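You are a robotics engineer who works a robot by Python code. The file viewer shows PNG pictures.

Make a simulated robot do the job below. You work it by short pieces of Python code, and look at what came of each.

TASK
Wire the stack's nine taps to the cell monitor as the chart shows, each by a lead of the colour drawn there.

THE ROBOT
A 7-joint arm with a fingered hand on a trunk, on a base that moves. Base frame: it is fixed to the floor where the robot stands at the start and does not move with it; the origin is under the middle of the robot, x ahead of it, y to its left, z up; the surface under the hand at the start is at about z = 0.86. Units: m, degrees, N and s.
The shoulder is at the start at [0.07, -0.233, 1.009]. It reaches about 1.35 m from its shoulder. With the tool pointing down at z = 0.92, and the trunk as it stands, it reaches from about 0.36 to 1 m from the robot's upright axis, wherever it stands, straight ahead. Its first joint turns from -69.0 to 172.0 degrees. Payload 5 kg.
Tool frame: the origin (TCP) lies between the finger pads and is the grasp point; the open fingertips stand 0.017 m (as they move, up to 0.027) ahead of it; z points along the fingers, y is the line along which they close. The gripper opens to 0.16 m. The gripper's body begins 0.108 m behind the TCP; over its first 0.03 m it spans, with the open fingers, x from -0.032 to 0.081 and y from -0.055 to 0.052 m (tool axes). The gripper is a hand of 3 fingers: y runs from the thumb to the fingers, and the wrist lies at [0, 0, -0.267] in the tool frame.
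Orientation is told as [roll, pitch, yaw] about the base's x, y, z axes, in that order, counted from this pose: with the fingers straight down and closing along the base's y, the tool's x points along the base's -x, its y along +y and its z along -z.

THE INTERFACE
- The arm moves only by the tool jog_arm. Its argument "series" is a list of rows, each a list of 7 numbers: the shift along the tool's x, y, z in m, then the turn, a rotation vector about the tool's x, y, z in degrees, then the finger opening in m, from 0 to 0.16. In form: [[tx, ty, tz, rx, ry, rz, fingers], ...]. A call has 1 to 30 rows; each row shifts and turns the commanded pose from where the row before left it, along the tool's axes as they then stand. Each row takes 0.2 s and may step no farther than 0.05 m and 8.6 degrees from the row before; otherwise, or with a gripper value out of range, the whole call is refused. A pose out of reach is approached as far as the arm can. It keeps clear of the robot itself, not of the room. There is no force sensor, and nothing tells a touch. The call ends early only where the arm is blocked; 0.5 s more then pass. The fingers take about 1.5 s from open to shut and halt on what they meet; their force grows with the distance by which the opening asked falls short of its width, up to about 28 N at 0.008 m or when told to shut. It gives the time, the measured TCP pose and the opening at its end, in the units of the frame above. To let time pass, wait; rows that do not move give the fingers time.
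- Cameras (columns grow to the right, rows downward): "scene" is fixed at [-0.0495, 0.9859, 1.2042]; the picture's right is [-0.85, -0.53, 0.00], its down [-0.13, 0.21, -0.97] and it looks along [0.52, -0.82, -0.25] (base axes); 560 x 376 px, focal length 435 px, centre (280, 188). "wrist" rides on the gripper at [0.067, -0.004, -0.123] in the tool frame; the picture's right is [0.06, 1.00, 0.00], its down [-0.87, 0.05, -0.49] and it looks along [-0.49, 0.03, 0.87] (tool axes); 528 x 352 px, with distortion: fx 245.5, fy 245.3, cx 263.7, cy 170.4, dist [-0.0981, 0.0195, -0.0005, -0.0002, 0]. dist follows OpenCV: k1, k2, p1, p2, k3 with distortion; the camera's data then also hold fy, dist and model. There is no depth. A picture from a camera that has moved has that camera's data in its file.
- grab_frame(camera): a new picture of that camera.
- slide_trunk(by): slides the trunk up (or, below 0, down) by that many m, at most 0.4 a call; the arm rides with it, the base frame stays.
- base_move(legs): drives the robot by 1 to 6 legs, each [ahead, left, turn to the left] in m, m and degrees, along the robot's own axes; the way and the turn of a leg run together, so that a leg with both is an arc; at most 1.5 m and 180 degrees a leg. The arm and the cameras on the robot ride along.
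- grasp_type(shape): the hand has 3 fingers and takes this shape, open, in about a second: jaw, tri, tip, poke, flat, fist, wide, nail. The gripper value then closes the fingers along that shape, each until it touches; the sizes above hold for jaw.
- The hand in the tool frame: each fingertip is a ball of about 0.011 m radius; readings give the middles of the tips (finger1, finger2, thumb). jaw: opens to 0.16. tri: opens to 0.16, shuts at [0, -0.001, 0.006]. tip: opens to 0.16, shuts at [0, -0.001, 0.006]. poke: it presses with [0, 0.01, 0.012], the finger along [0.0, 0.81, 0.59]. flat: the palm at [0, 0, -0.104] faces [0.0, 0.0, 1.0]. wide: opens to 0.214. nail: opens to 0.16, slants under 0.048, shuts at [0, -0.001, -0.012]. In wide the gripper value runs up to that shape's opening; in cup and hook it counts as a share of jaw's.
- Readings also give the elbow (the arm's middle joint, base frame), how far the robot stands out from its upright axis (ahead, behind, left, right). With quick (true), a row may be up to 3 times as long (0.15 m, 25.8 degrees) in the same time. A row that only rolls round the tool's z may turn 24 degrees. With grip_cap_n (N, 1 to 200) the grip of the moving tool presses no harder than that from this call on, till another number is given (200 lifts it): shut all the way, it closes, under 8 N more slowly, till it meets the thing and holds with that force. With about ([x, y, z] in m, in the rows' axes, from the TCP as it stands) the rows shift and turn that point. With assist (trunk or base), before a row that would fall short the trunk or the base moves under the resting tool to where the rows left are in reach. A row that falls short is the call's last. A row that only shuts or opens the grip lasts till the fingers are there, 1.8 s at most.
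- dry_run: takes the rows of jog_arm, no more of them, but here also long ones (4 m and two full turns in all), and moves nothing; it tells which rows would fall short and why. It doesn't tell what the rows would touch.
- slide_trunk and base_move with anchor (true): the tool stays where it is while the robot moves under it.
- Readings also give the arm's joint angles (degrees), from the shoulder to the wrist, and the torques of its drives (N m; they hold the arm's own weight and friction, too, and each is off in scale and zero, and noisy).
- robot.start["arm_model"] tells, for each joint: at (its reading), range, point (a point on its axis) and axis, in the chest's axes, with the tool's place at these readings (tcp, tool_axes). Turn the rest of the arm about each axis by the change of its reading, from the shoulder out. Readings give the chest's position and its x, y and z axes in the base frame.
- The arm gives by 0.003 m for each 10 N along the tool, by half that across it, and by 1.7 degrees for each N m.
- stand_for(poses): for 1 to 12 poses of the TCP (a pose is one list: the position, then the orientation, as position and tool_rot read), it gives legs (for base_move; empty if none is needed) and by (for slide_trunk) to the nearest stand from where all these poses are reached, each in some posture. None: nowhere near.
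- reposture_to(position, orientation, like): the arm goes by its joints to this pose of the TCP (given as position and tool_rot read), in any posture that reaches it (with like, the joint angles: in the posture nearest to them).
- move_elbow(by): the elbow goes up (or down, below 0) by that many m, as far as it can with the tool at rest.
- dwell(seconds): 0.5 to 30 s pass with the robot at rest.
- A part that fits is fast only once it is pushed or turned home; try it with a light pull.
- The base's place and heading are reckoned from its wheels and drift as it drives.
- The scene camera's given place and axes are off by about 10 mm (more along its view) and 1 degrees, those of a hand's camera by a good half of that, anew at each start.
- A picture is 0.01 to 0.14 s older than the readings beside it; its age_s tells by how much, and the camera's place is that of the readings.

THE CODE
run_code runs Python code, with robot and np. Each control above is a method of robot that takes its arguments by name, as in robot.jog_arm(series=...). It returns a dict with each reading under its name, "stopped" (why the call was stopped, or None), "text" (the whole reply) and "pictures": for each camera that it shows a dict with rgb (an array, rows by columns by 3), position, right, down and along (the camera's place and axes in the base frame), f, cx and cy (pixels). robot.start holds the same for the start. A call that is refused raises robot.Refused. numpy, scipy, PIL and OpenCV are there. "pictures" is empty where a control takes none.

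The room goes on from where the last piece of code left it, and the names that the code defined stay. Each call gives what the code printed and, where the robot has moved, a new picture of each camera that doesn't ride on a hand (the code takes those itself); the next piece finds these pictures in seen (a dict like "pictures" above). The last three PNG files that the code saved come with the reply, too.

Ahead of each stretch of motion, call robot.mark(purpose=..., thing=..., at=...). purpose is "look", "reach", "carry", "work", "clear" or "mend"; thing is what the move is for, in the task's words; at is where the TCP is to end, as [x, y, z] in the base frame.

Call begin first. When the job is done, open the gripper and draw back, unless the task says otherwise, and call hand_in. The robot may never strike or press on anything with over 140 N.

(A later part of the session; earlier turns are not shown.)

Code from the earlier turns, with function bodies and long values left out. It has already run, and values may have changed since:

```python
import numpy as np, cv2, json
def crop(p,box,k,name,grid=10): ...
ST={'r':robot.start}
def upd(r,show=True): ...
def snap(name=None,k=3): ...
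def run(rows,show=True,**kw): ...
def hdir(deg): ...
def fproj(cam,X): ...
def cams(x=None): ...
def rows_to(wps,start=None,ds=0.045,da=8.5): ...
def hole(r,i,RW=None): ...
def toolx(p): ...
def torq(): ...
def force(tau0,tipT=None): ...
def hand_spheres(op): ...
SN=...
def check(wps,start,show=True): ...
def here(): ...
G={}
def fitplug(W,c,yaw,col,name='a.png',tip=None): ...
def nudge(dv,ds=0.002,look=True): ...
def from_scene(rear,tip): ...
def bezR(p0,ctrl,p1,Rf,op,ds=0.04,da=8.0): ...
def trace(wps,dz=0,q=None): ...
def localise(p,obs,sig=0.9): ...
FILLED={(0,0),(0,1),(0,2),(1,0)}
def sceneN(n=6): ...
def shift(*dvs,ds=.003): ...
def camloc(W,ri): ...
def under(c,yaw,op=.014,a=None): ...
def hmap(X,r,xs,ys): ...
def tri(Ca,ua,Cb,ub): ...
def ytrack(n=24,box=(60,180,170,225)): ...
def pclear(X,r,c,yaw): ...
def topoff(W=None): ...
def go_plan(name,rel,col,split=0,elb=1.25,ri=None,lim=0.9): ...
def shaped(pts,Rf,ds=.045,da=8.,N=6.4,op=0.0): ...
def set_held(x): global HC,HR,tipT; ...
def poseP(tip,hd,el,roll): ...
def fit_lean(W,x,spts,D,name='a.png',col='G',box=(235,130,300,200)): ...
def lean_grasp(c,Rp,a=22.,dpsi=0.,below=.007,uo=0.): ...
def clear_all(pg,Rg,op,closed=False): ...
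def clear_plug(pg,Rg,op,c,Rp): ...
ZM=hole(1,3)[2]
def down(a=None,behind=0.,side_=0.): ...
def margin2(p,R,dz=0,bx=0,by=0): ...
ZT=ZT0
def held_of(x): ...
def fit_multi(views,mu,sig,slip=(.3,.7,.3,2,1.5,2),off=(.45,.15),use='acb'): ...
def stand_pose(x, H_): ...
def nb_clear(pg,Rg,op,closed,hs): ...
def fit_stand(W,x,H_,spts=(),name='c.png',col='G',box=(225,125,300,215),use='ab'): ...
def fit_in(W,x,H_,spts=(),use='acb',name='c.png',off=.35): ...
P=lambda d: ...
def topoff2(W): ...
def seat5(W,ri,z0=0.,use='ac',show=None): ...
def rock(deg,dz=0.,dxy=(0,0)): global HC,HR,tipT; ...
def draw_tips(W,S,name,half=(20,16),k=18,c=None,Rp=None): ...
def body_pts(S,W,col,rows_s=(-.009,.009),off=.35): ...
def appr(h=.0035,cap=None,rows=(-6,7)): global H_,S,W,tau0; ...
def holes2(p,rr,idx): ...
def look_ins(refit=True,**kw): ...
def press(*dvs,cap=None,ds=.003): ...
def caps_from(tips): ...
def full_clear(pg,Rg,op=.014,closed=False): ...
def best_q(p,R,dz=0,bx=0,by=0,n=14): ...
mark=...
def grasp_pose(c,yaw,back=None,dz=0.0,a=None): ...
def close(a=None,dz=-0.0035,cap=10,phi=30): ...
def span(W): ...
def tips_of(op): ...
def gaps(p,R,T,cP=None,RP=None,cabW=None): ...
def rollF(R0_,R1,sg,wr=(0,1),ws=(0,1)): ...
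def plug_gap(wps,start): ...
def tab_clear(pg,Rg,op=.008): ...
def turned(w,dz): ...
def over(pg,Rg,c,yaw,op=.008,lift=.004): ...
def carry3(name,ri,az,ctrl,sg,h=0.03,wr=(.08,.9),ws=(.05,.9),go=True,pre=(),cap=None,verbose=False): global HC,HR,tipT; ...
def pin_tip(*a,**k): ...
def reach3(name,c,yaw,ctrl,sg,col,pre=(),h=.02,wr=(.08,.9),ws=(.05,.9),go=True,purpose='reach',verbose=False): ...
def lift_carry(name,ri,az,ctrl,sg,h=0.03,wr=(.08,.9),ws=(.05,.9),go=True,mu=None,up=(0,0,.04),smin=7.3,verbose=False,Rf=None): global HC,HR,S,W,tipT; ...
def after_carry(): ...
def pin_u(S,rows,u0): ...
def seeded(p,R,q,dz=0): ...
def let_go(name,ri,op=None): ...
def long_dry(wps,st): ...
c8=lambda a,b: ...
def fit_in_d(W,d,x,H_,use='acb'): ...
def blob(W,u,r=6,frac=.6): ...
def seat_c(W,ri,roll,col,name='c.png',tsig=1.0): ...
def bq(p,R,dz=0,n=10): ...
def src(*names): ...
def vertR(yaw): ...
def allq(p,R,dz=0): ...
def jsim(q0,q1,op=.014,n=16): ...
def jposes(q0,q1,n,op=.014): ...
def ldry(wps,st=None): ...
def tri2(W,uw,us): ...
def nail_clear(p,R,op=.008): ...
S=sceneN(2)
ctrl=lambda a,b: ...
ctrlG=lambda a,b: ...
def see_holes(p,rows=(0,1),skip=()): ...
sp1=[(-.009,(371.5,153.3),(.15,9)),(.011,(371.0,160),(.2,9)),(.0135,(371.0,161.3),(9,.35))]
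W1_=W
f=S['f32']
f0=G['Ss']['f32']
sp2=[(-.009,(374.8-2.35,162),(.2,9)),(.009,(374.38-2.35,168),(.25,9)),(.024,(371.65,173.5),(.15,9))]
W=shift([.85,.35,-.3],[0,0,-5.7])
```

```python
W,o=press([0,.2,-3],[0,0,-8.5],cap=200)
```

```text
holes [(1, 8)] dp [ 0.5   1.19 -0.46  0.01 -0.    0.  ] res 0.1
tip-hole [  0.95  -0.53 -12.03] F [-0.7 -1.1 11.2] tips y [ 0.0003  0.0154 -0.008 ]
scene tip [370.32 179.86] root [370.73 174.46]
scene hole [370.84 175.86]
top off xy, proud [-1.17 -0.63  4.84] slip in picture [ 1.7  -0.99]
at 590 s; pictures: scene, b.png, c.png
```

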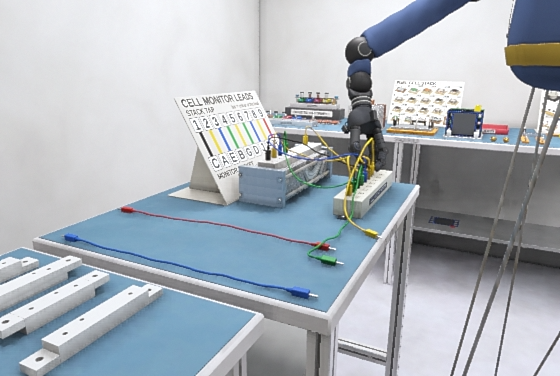

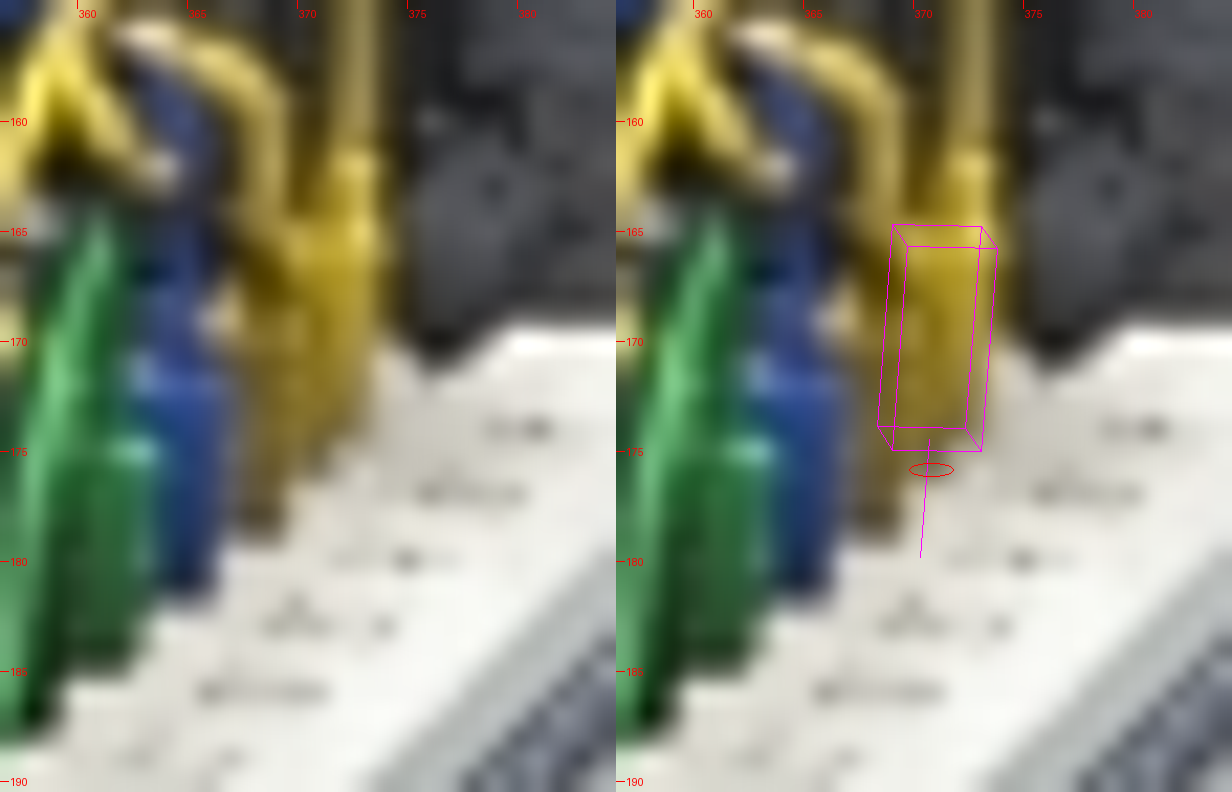

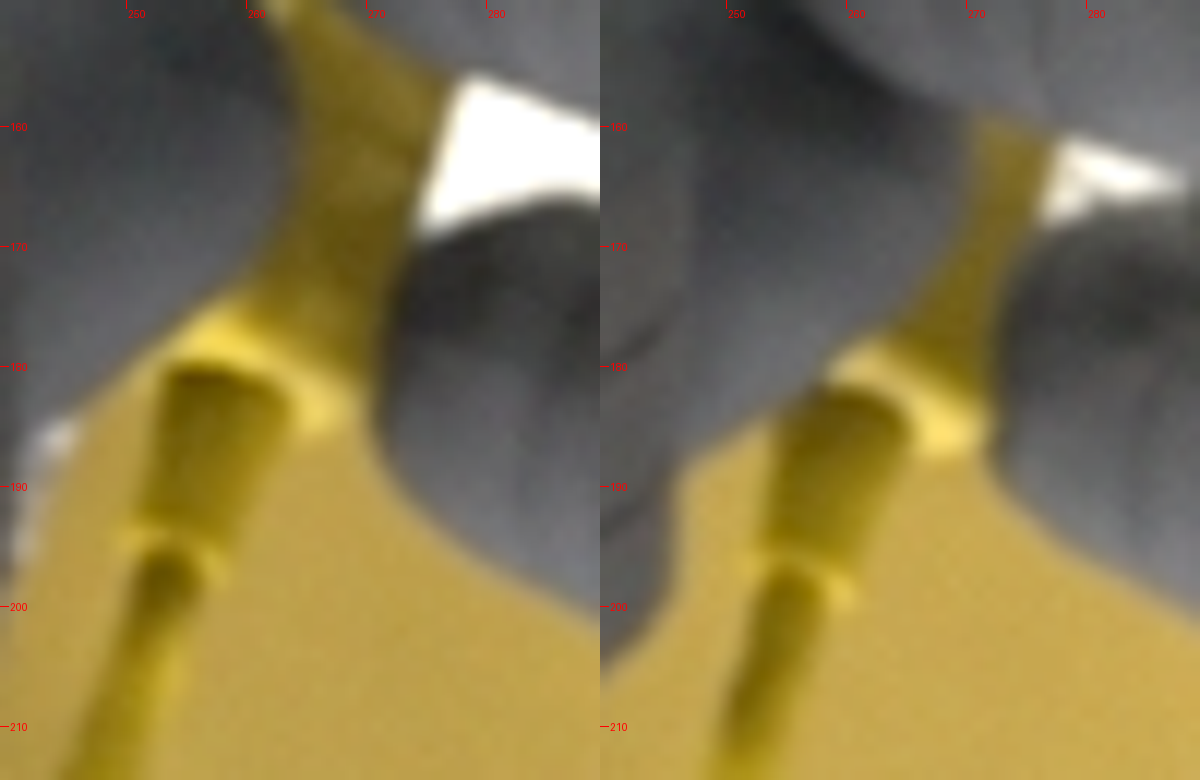

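```python
W,o=press([.5,.4,-3],[0,0,-5.3]); t,R=toolx(W); print('tip heights',((t+np.array(ST['r']['fingertips'])@R.T)[:,2]-ZM).round(4),span(W))
```

```text
holes [(1, 8)] dp [-0.06  2.4   0.15  0.    0.   -0.  ] res 0.2
tip-hole [  1.4    0.54 -16.78] F [-1.9 -1.8 22.8] tips y [ 0.0008  0.0135 -0.008 ]
scene tip [369.93 181.53] root [370.34 176.14]
scene hole [370.84 175.86]
top off xy, proud [-0.62  1.03  0.39] slip in picture [ 1.2  -1.33]
tip heights [0.0125 0.0192 0.021 ] ([270.15, 272.25], 2.1)
at 592 s; pictures: scene, b.png, c.png
```

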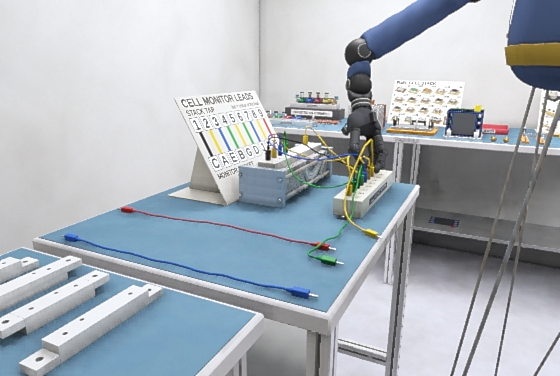

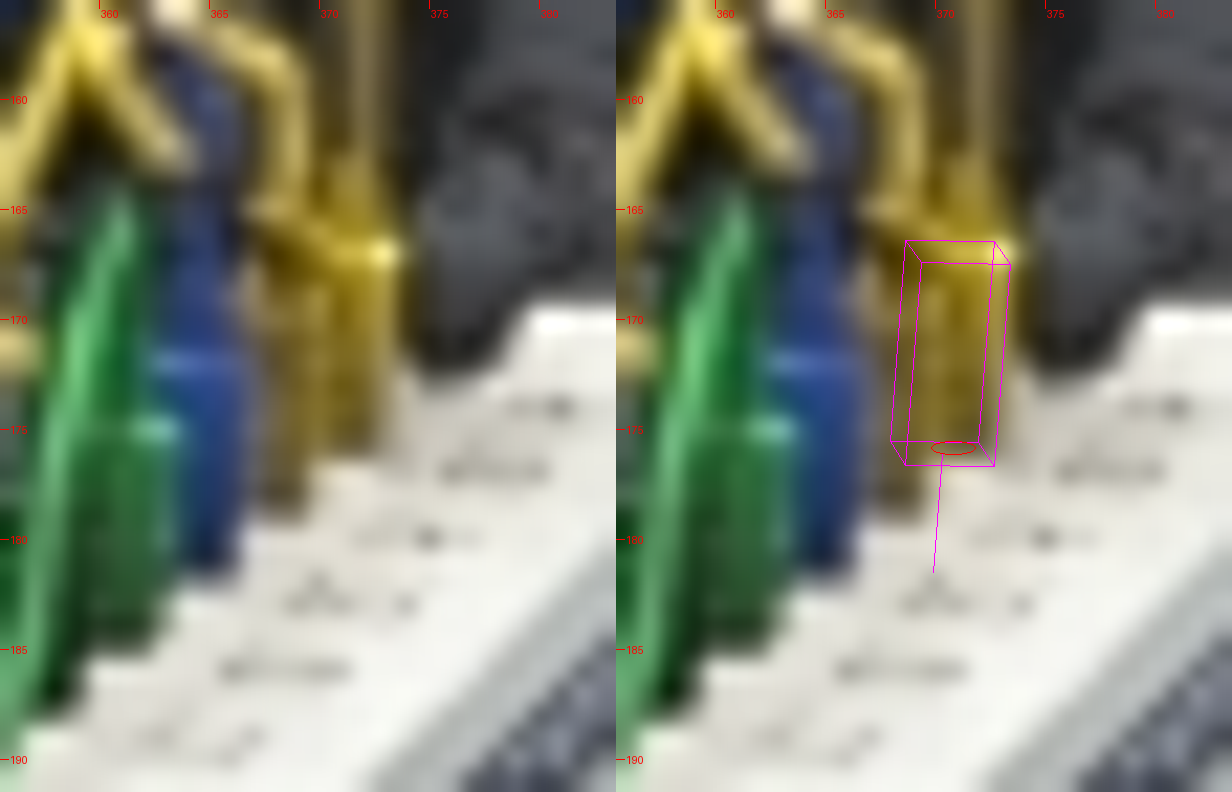

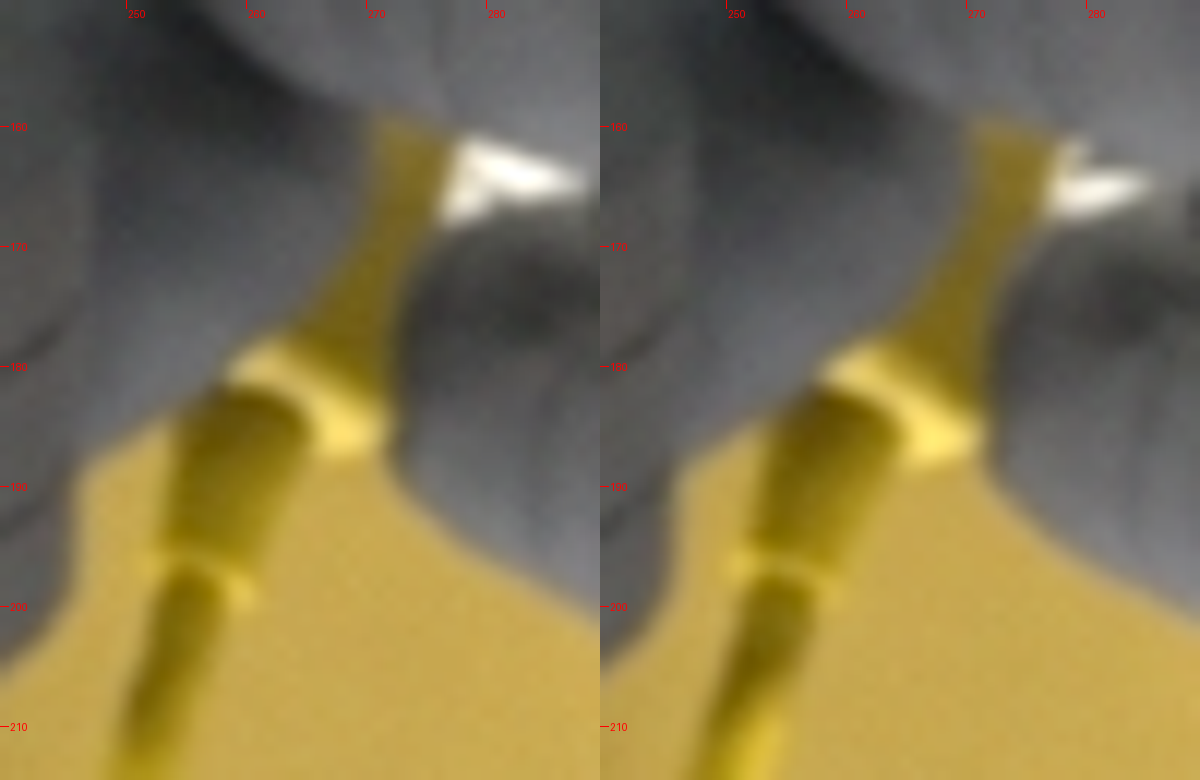

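```python
W=nudge([0,0,8.9],ds=.005); o=topoff2(W)
```

```text
holes [(1, 8)] dp [-0.65  0.99  0.71 -0.    0.   -0.  ] res 0.1
tip-hole [  1.74   0.65 -15.66] F [-0.2 -2.2 -2.9] tips y [ 0.001   0.0144 -0.008 ]
scene tip [369.83 181.14] root [370.25 175.76]
scene hole [370.84 175.86]
top off xy, proud [-0.19  0.84  0.7 ] slip in picture [ 1.41 -0.43]
at 592 s; pictures: scene, b.png, c.png
```

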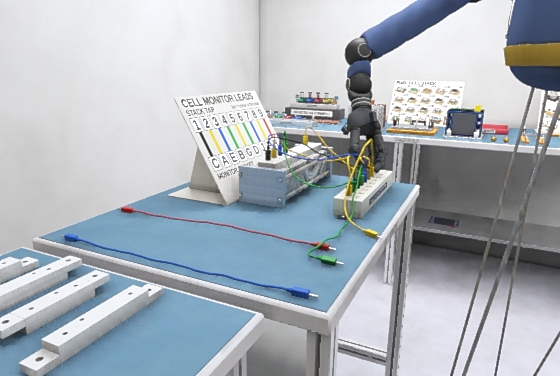

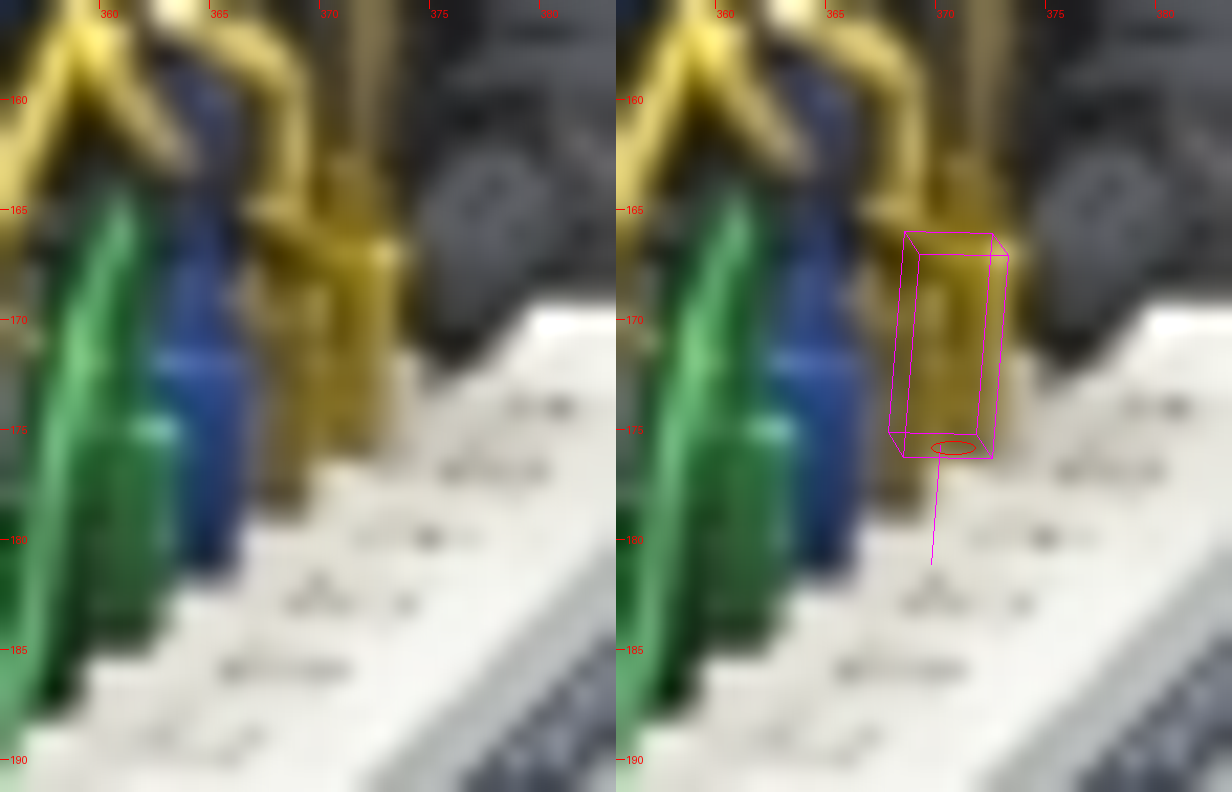

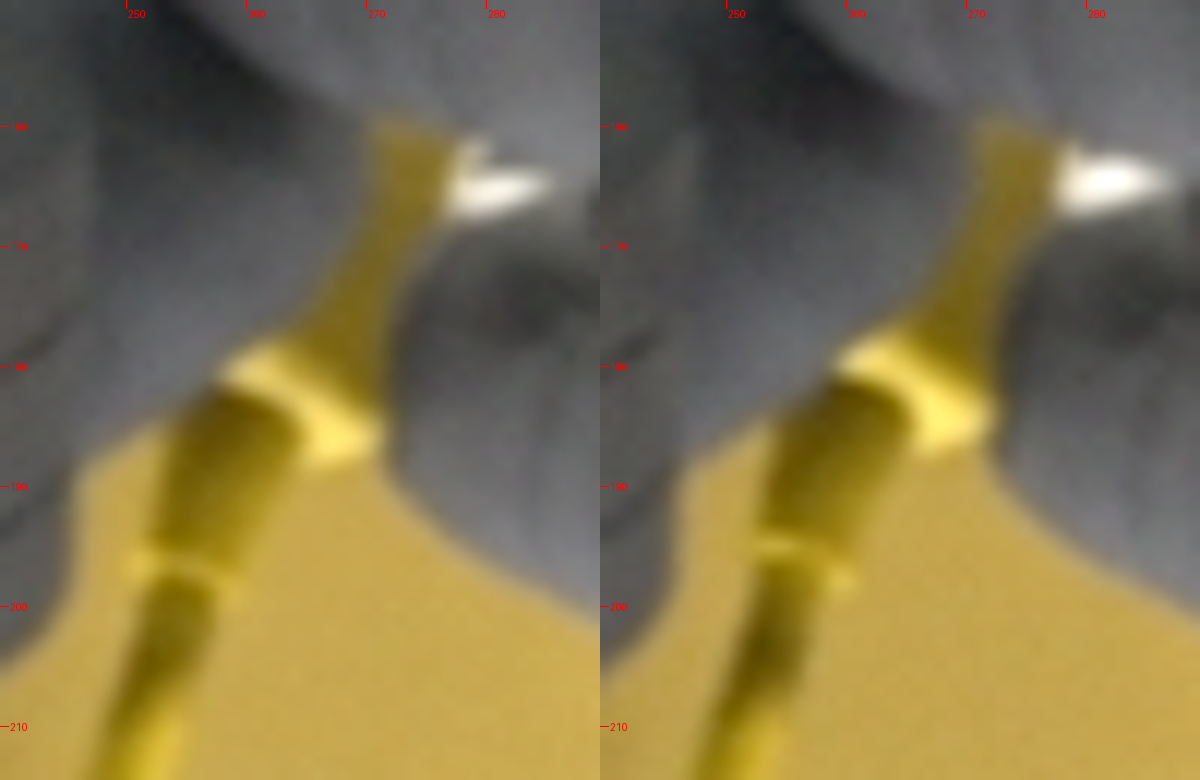

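```python
FILLED.add((1,6)); x=let_go('yellow plug in socket G',(1,6)); W=G['Wrel']; crop(W,(0,0,528,352),2,'b.png',grid=20); S=sceneN(3); crop(S,(300,110,410,270),7,'a.png')
try: print(seat_c(W,(1,6),x[3] if x is not None else -55,'Y'))
except Exception as e: print(e)
```

```text
holes [(1, 7), (1, 8)] dp [ 0.67  1.66  0.22  0.   -0.01 -0.01] res 0.4
(1, 6) z -0.03 roll 23 tilt -1.1 0.2 bias -0.20 n 42 score 0.18
(1, 6) proud 1.03 [ 0.4  1.  32.2 -0.1 -0.2 -0.6] +- 0.5 52 19 0.52
[14.9738  0.3674  0.9625 32.24   -0.1495 -0.1507 -0.6346]
at 594 s; pictures: scene, b.png, a.png, c.png
```

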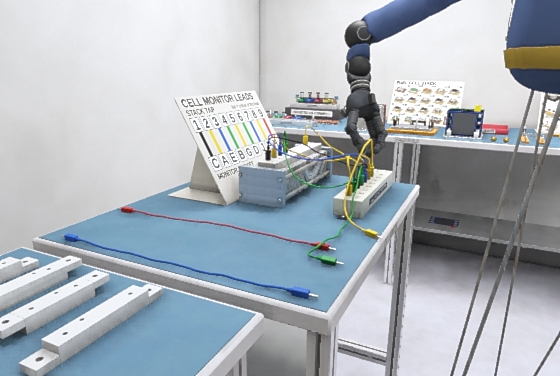

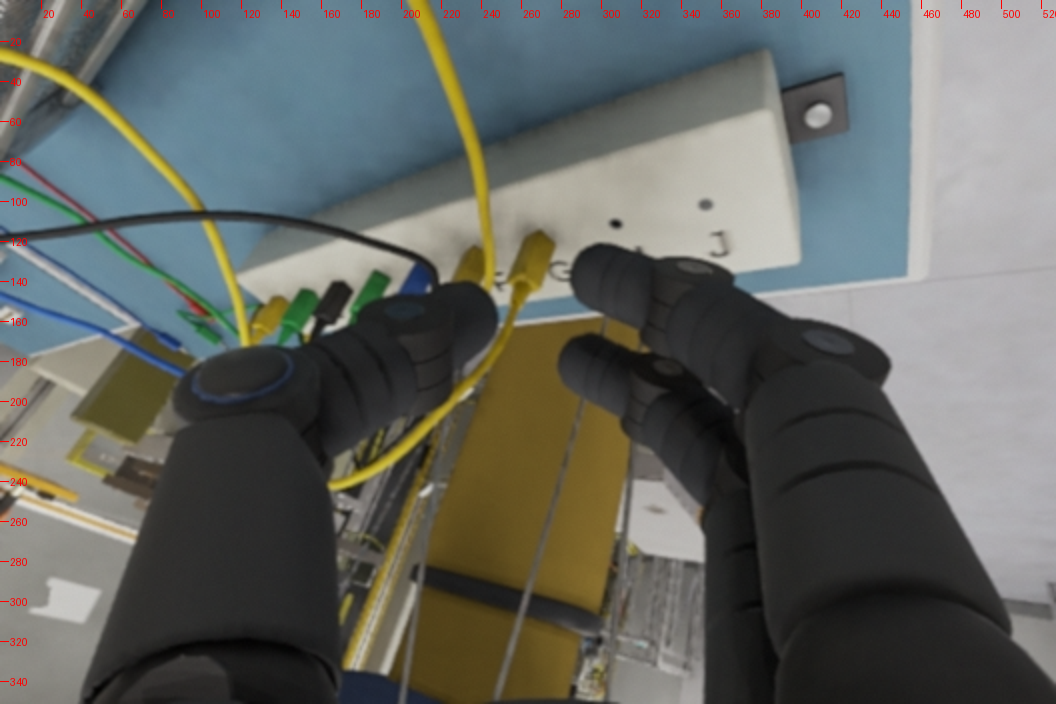

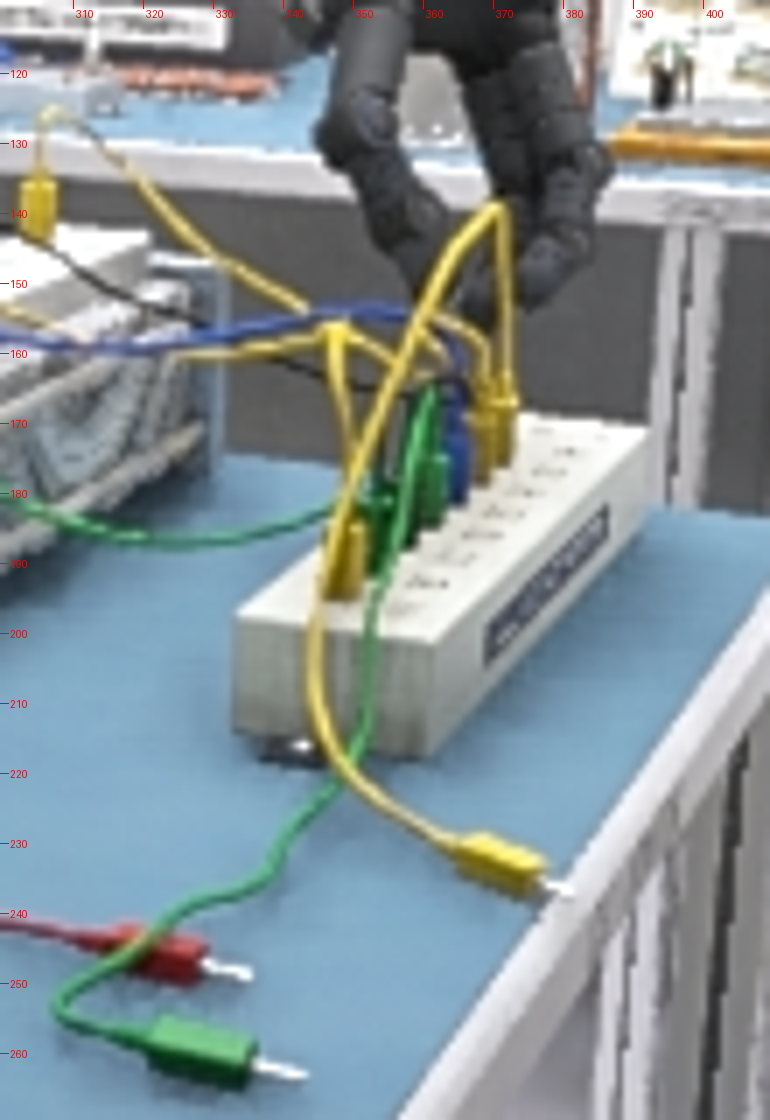

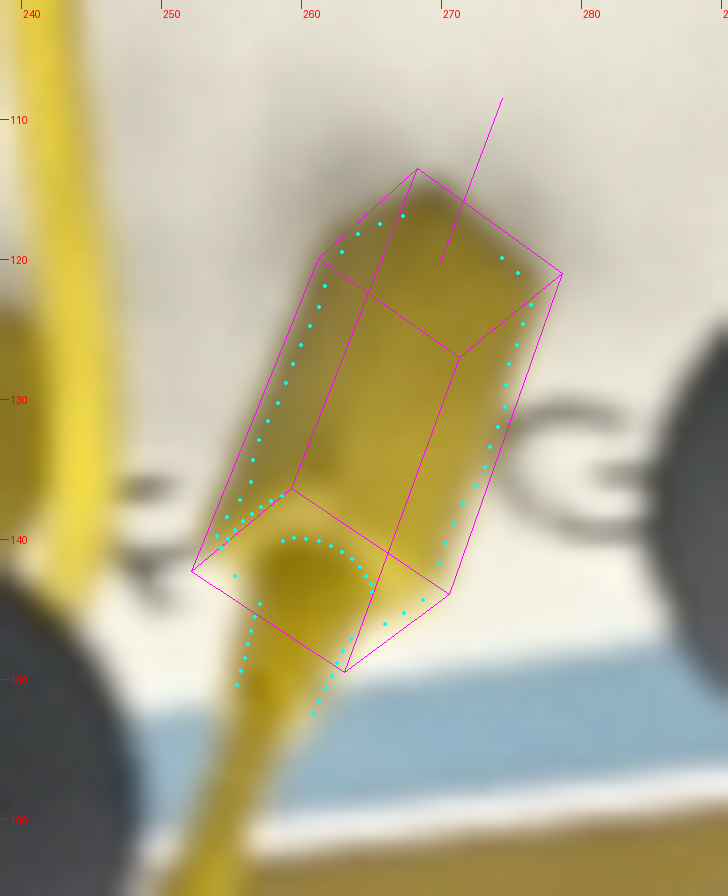

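```python
S=sceneN(8); f=S['f32']
for i,u in((3,361.5),(4,365),(5,368),(6,371.5)):
    v0=fproj(cams(),hole(1,i))[0]; vs=np.arange(int(v0[1])-3,int(v0[1])+6); uu=int(round(v0[0]+.6)); g=f[vs,uu].mean(1); lo,hi=g[:2].mean(),g[-3:].max(); h=(lo+hi)/2; k=np.argmax(g>h); print(i,v0.round(2),g.round(),'edge-hole',round(vs[k-1]+(h-g[k-1])/(g[k]-g[k-1])-v0[1],2))
c,y=from_scene((365.3,231),(381.3,237)); print(c,y)
crop(S,(345,215,390,250),22,'a.png',grid=5)
```

```text
3 [360.39 184.69] [ 60.  56.  56.  42.  94. 222. 220. 219. 214.] edge-hole 0.67
4 [364.06 181.59] [ 61.  53.  45.  48. 123. 214. 220. 216. 212.] edge-hole 0.58
5 [367.54 178.65] [ 93.  86.  85.  73. 123. 209. 212. 214. 208.] edge-hole 0.69
6 [370.84 175.86] [ 88.  85.  82.  73. 102. 212. 213. 215. 217.] edge-hole 0.59
len 0.0427
[0.2387 0.1665 0.8663] 161.10656703824864
at 594 s; pictures: a.png
```

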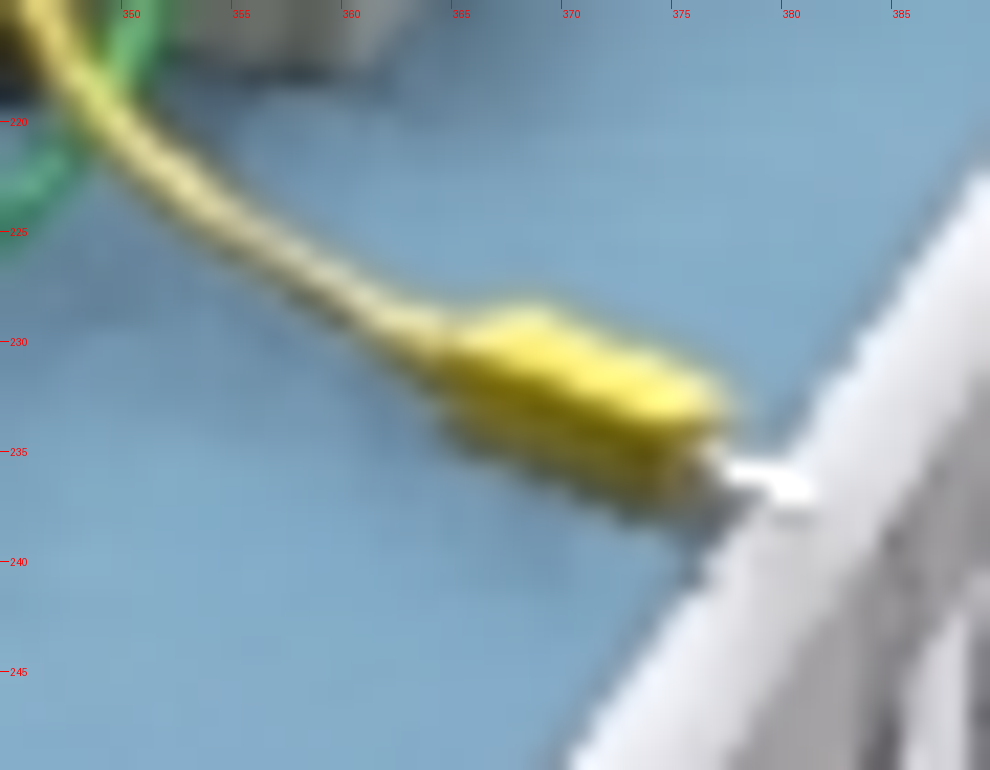

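```python
cN=c.copy()
for yaw in(155,161,167,175):
    for a in(29,32,35):
        p_,R_=grasp_pose(cN,yaw,a=a); print(yaw,a,full_clear(p_,R_),bq(p_,R_), (p_-R_[:,2]*.267).round(3))
p_,R_=grasp_pose(cN,161); H=hand_spheres(.014); X=p_+H[:,:3]@R_.T
for n,x,r_ in zip(SN,X,H[:,3]): print(n,x.round(3),r_)
```

```text
155 29 {'stack': 2, 'mon': -9, 'chart': 161, 'plugs': -2} (28, [69, 28, -114, 97, -56, 38, 60]) [0.456 0.06  1.006]
155 32 {'stack': 16, 'mon': -5, 'chart': 172, 'plugs': -1} (28, [69, 28, -113, 99, -56, 35, 62]) [0.449 0.063 1.018]
155 35 {'stack': 29, 'mon': -4, 'chart': 183, 'plugs': 2} (29, [70, 28, -114, 101, -55, 31, 64]) [0.442 0.067 1.03 ]
161 29 {'stack': -5, 'mon': -4, 'chart': 149, 'plugs': 9} (25, [71, 24, -116, 95, -59, 40, 56]) [0.466 0.083 1.006]
161 32 {'stack': 9, 'mon': 1, 'chart': 161, 'plugs': 10} (26, [72, 24, -117, 97, -58, 37, 58]) [0.459 0.086 1.018]
161 35 {'stack': 23, 'mon': 2, 'chart': 172, 'plugs': 11} (27, [72, 24, -117, 99, -57, 34, 60]) [0.451 0.088 1.03 ]
167 29 {'stack': -8, 'mon': 4, 'chart': 140, 'plugs': 22} (23, [73, 19, -120, 93, -61, 43, 52]) [0.473 0.108 1.006]
167 32 {'stack': 5, 'mon': 7, 'chart': 152, 'plugs': 22} (24, [74, 20, -120, 95, -60, 40, 54]) [0.466 0.109 1.018]
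167 35 {'stack': 19, 'mon': 8, 'chart': 164, 'plugs': 23} (25, [74, 20, -120, 97, -59, 36, 56]) [0.458 0.111 1.03 ]
175 29 {'stack': -4, 'mon': 15, 'chart': 132, 'plugs': 33} (21, [76, 13, -125, 90, -63, 46, 46]) [0.479 0.141 1.006]
175 32 {'stack': 9, 'mon': 15, 'chart': 143, 'plugs': 39} (22, [76, 14, -124, 93, -62, 42, 48]) [0.472 0.141 1.018]
175 35 {'stack': 22, 'mon': 15, 'chart': 156, 'plugs': 39} (23, [77, 15, -123, 95, -61, 39, 50]) [0.464 0.142 1.03 ]
th [0.24  0.144 0.866] 0.012
thD [0.261 0.128 0.873] 0.015
thP [0.289 0.097 0.879] 0.018
thM [0.314 0.098 0.898] 0.016
f1 [0.232 0.171 0.893] 0.0105
f1D [0.247 0.183 0.91 ] 0.013
f1P [0.272 0.193 0.934] 0.015
f1M [0.3   0.175 0.946] 0.015
f2 [0.249 0.182 0.871] 0.0105
f2D [0.264 0.194 0.888] 0.013
f2P [0.288 0.204 0.912] 0.015
f2M [0.317 0.186 0.924] 0.015
palm [0.349 0.143 0.947] 0.033
palm [0.348 0.104 0.927] 0.033
palm [0.369 0.117 0.949] 0.038
box [0.372 0.152 0.935] 0.016
cam [0.312 0.097 0.987] 0.022
w [0.402 0.105 0.969] 0.036
w [0.431 0.095 0.986] 0.036
j6 [0.466 0.083 1.006] 0.047
at 594 s; pictures: none, as the robot has not moved
```

```python
st=here(); Rv=vertR(161-180); pp=np.r_[cN[:2],ZT+.045]
wps=bezR(st[0],[st[0]+[.015,-.02,.13],np.array([.27,-.05,1.14]),pp+[-.005,-.02,.15]],pp,rollF(st[1],Rv,0,(.12,.85),(.1,.7)),.019,da=8.3)
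check(wps,st); print(plug_gap(wps,st)); trace(wps); print(ldry(wps+[(np.r_[cN[:2],ZT],Rv,.022),(np.array([.25,.215,ZT]),vertR(14),0)]))
```

```text
{'stack': (0.1, 'cam'), 'mon': (0.061, 'f1D'), 'chart': (0.226, 'cam'), 'table': (0.029, 'f1')} ik 0.0 [  83.   11. -122.  128.  -67.  -26.  -47.]
(0.051, 0)
[ 0.4  -0.19  1.  ] [  89.   64. -115.  109.  -64.   24. -113.] el [ 0.2  -0.57  1.49] 0.0
[ 0.39 -0.18  1.03] [  91.   65. -112.  112.  -66.   24. -111.] el [ 0.19 -0.58  1.5 ] 0.0
[ 0.37 -0.16  1.06] [  92.   66. -110.  118.  -68.   20. -105.] el [ 0.18 -0.58  1.51] 0.0
[ 0.35 -0.13  1.08] [  93.   65. -108.  125.  -69.   15.  -98.] el [ 0.19 -0.58  1.52] 0.0
[ 0.33 -0.1   1.09] [  93.   63. -107.  131.  -69.   10.  -91.] el [ 0.21 -0.56  1.52] 0.0
[ 0.32 -0.06  1.09] [  93.   58. -107.  135.  -69.    5.  -83.] el [ 0.24 -0.54  1.52] 0.0
[ 0.3  -0.03  1.08] [  93.   53. -107.  139.  -70.   -1.  -74.] el [ 0.29 -0.51  1.52] 0.0
[0.28 0.   1.08] [  93.   45. -108.  141.  -71.   -6.  -66.] el [ 0.34 -0.45  1.52] 0.0
[0.27 0.04 1.06] [  93.   36. -110.  143.  -72.  -11.  -56.] el [ 0.39 -0.39  1.52] 0.0
[0.26 0.07 1.04] [  93.   27. -113.  142.  -73.  -15.  -48.] el [ 0.44 -0.3   1.52] 0.0
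[0.25 0.1  1.02] [  91.   20. -116.  140.  -72.  -18.  -44.] el [ 0.46 -0.25  1.51] 0.0
[0.24 0.13 0.99] [  89.   16. -118.  137.  -71.  -20.  -43.] el [ 0.47 -0.21  1.49] 0.0
[0.24 0.15 0.96] [  87.   13. -119.  134.  -70.  -23.  -44.] el [ 0.47 -0.18  1.46] 0.0
[0.24 0.16 0.92] [  84.   12. -121.  130.  -68.  -25.  -46.] el [ 0.47 -0.16  1.43] 0.0
[0.24 0.17 0.91] [  82.   11. -122.  128.  -68.  -26.  -47.] el [ 0.47 -0.16  1.42] 0.0
every row is in reach
at 594 s; pictures: scene
```

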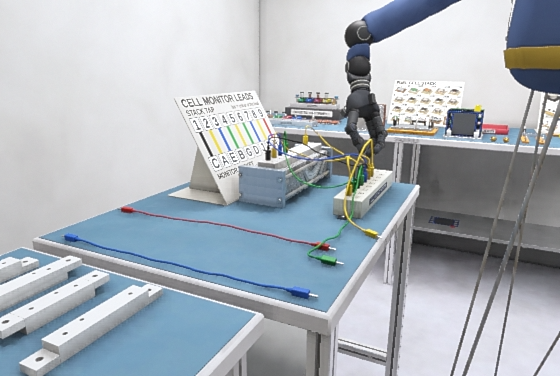

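```python
wps=bezR(st[0],[st[0]+[.025,-.02,.14],np.array([.31,-.03,1.14]),pp+[-.005,-.02,.15]],pp,rollF(st[1],Rv,0,(.12,.85),(.1,.7)),.019,da=8.3)
k=[i for i,w in enumerate(wps) if w[0][1]>.09][0]+1; print(k,len(wps),wps[k-1][0],ldry(wps))
mark('reach','near plug of the second yellow lead',np.r_[cN[:2],ZT])
r=run(rows_to(wps[:k],start=st,ds=.0499,da=8.59)); r=upd(robot.grasp_type(shape='nail'))
w2=[(w[0],w[1],.022,.03) for w in wps[k:]]
r=run(rows_to(w2+[w2[-1]],start=wps[k-1][:2],da=8.59)); W=snap('b.png',2); G['col']='Y'; G['notip']=True; fitplug(W,cN,161,'Y','c.png'); G['notip']=False
```

```text
11 15 [0.2581 0.104  1.0228] every row is in reach
t 597.6 stop None p [0.2613, 0.1056, 1.0234] rot [-0.1, -0.3, 160.0] op 0.0187 q [89.5, 22.2, -112.0, 139.6, -75.5, -17.0, -45.0]
t 598.5 stop None p [0.2611, 0.1054, 1.0226] rot [-0.1, -0.3, 159.9] op 0.16 q [89.5, 22.3, -112.0, 139.6, -75.5, -17.0, -45.0]
t 601.3 stop None p [0.2402, 0.1648, 0.9068] rot [0.1, 0.0, 160.5] op 0.024 q [80.4, 12.6, -120.4, 128.5, -69.6, -27.3, -47.3]
plug [0.2388 0.1649 0.8663] 158.0 68 rms 0.63 tip None
at 601 s; pictures: scene, b.png, c.png
```

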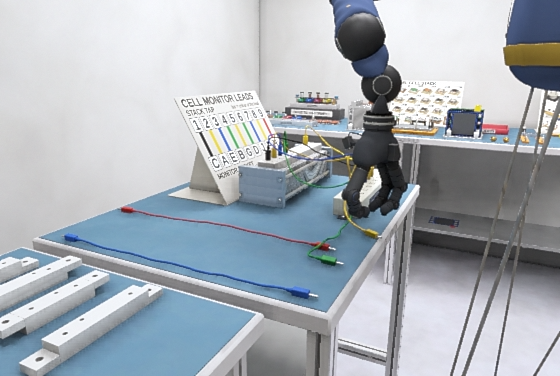

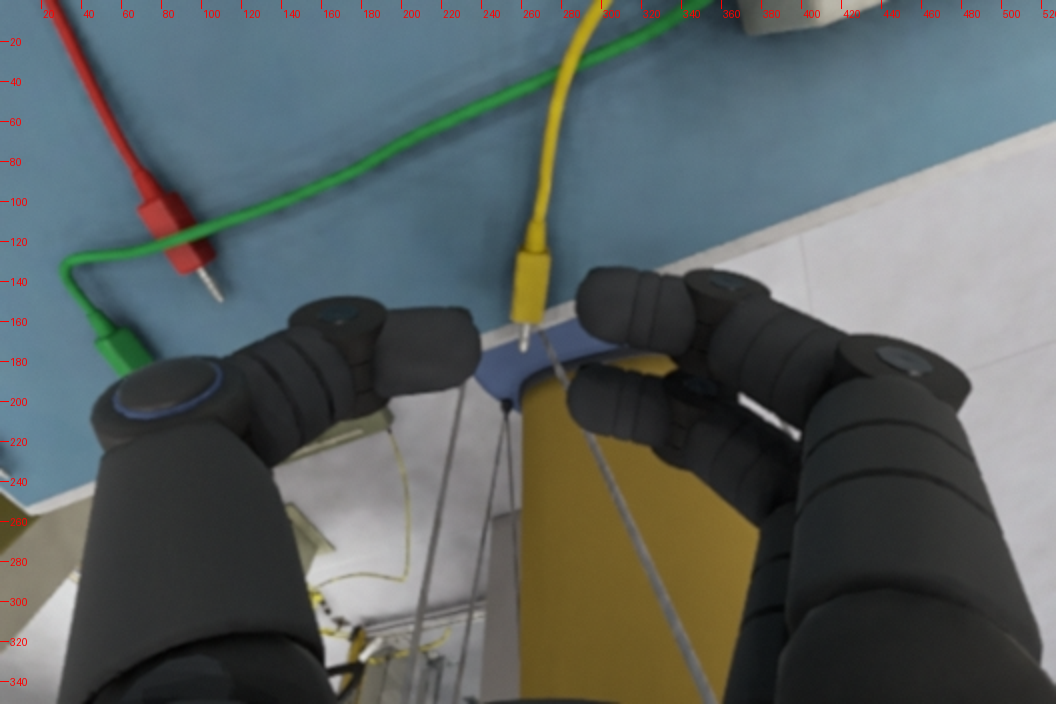

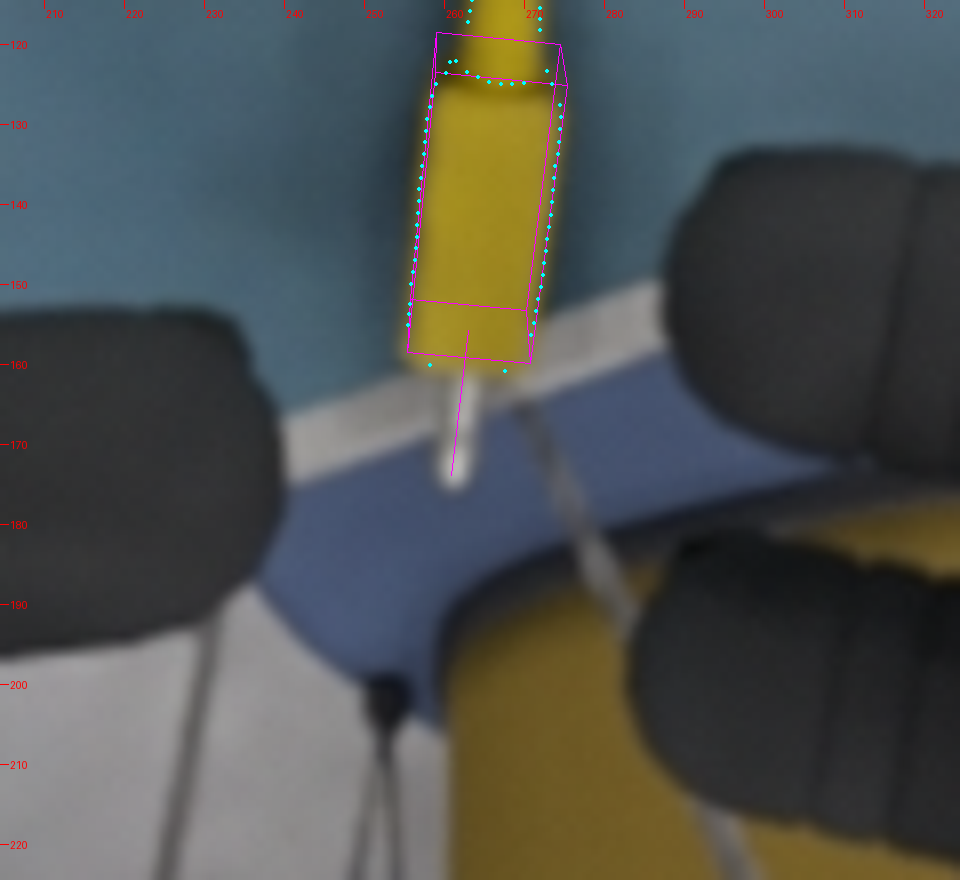

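```python
t,R=here(); G['t0']=torq(); c0=G['c']+hdir(158)*.003; Rv=vertR(158-180); pg=np.r_[c0[:2],ZT-.0005]+Rv[:,1]*.001
r=run(rows_to([(pg+[0,0,.012],Rv,.022,.02),(pg+[0,0,.003],Rv,.022,.01),(pg,Rv,.022),(pg,Rv,.022),(pg,Rv,0.0)],start=(t,R)),grip_cap_n=5); print(force(G['t0']).round(1),r['fingertips'])
Wc=snap('c.png',2)
if r['opening']>.004:
    t,R=here(); Re=vertR(12); pe=np.array([.251,.216,t[2]+.001]); mark('carry','near plug of the second yellow lead, shifted for the grasp',pe)
    wps=[(t+[0,.001,.008],R,0.0,.0085)]+bezR(t+[0,.001,.008],[t+[.006,.015,.018],pe+[0,-.005,.018]],pe+[0,0,.004],rollF(R,Re,0,(.05,.95)),0.0,ds=.02)+[(pe,Re,0.0)]
    r=run(rows_to(wps,start=(t,R),da=8.59)); W=snap('b.png',2)
```

```text
t 603.5 stop None p [0.2342, 0.1634, 0.8598] rot [-0.2, 0.0, 158.1] op 0.009 q [76.6, 12.9, -122.6, 125.0, -67.1, -31.1, -48.8]
[ 0.3 -0.1 -1. ] [[0.0149, 0.0141, -0.0121], [-0.015, 0.0128, -0.0121], [-0.0003, -0.0177, -0.0127]]
t 605.5 stop None p [0.2515, 0.2166, 0.8585] rot [-0.1, -0.4, -168.2] op 0.0081 q [78.8, 7.1, -122.6, 120.5, -65.3, -26.2, -81.2]
at 606 s; pictures: scene, c.png, b.png
```

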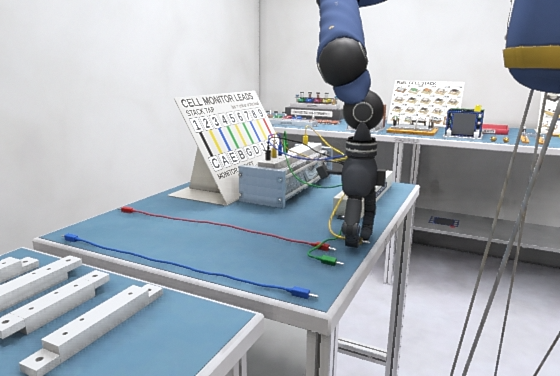

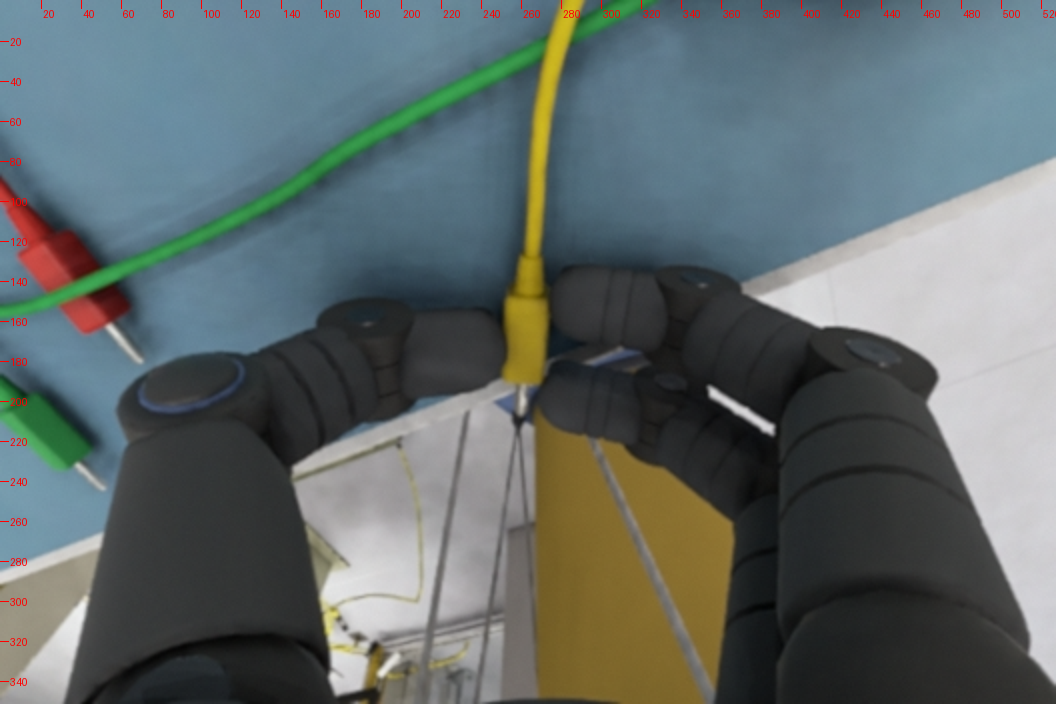

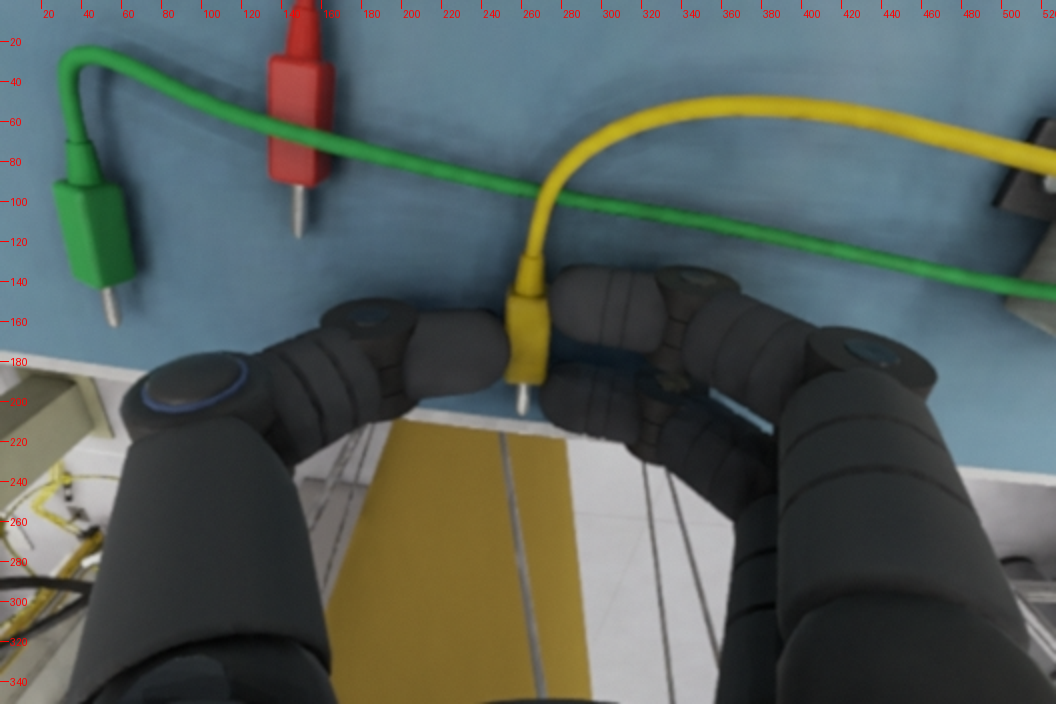

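```python
t,R=here(); pu=t+[-.005,.01,.085]; mark('clear','near plug of the second yellow lead',pu)
r=run(rows_to([(t,R,.026),(t+[0,0,.02],R,.026,.021),(t+[-.002,.004,.055],R,.026,.048),(pu,R,.026,.048)],start=(t,R)),grip_cap_n=200)
W=snap('b.png',2); S=sceneN(2); crop(S,(300,110,410,280),7,'a.png')
```

```text
t 608.1 stop None p [0.2464, 0.2271, 0.9461] rot [0.0, -0.3, -168.3] op 0.0248 q [84.9, 5.9, -117.2, 127.2, -70.3, -20.5, -73.1]
at 608 s; pictures: scene, b.png, a.png
```

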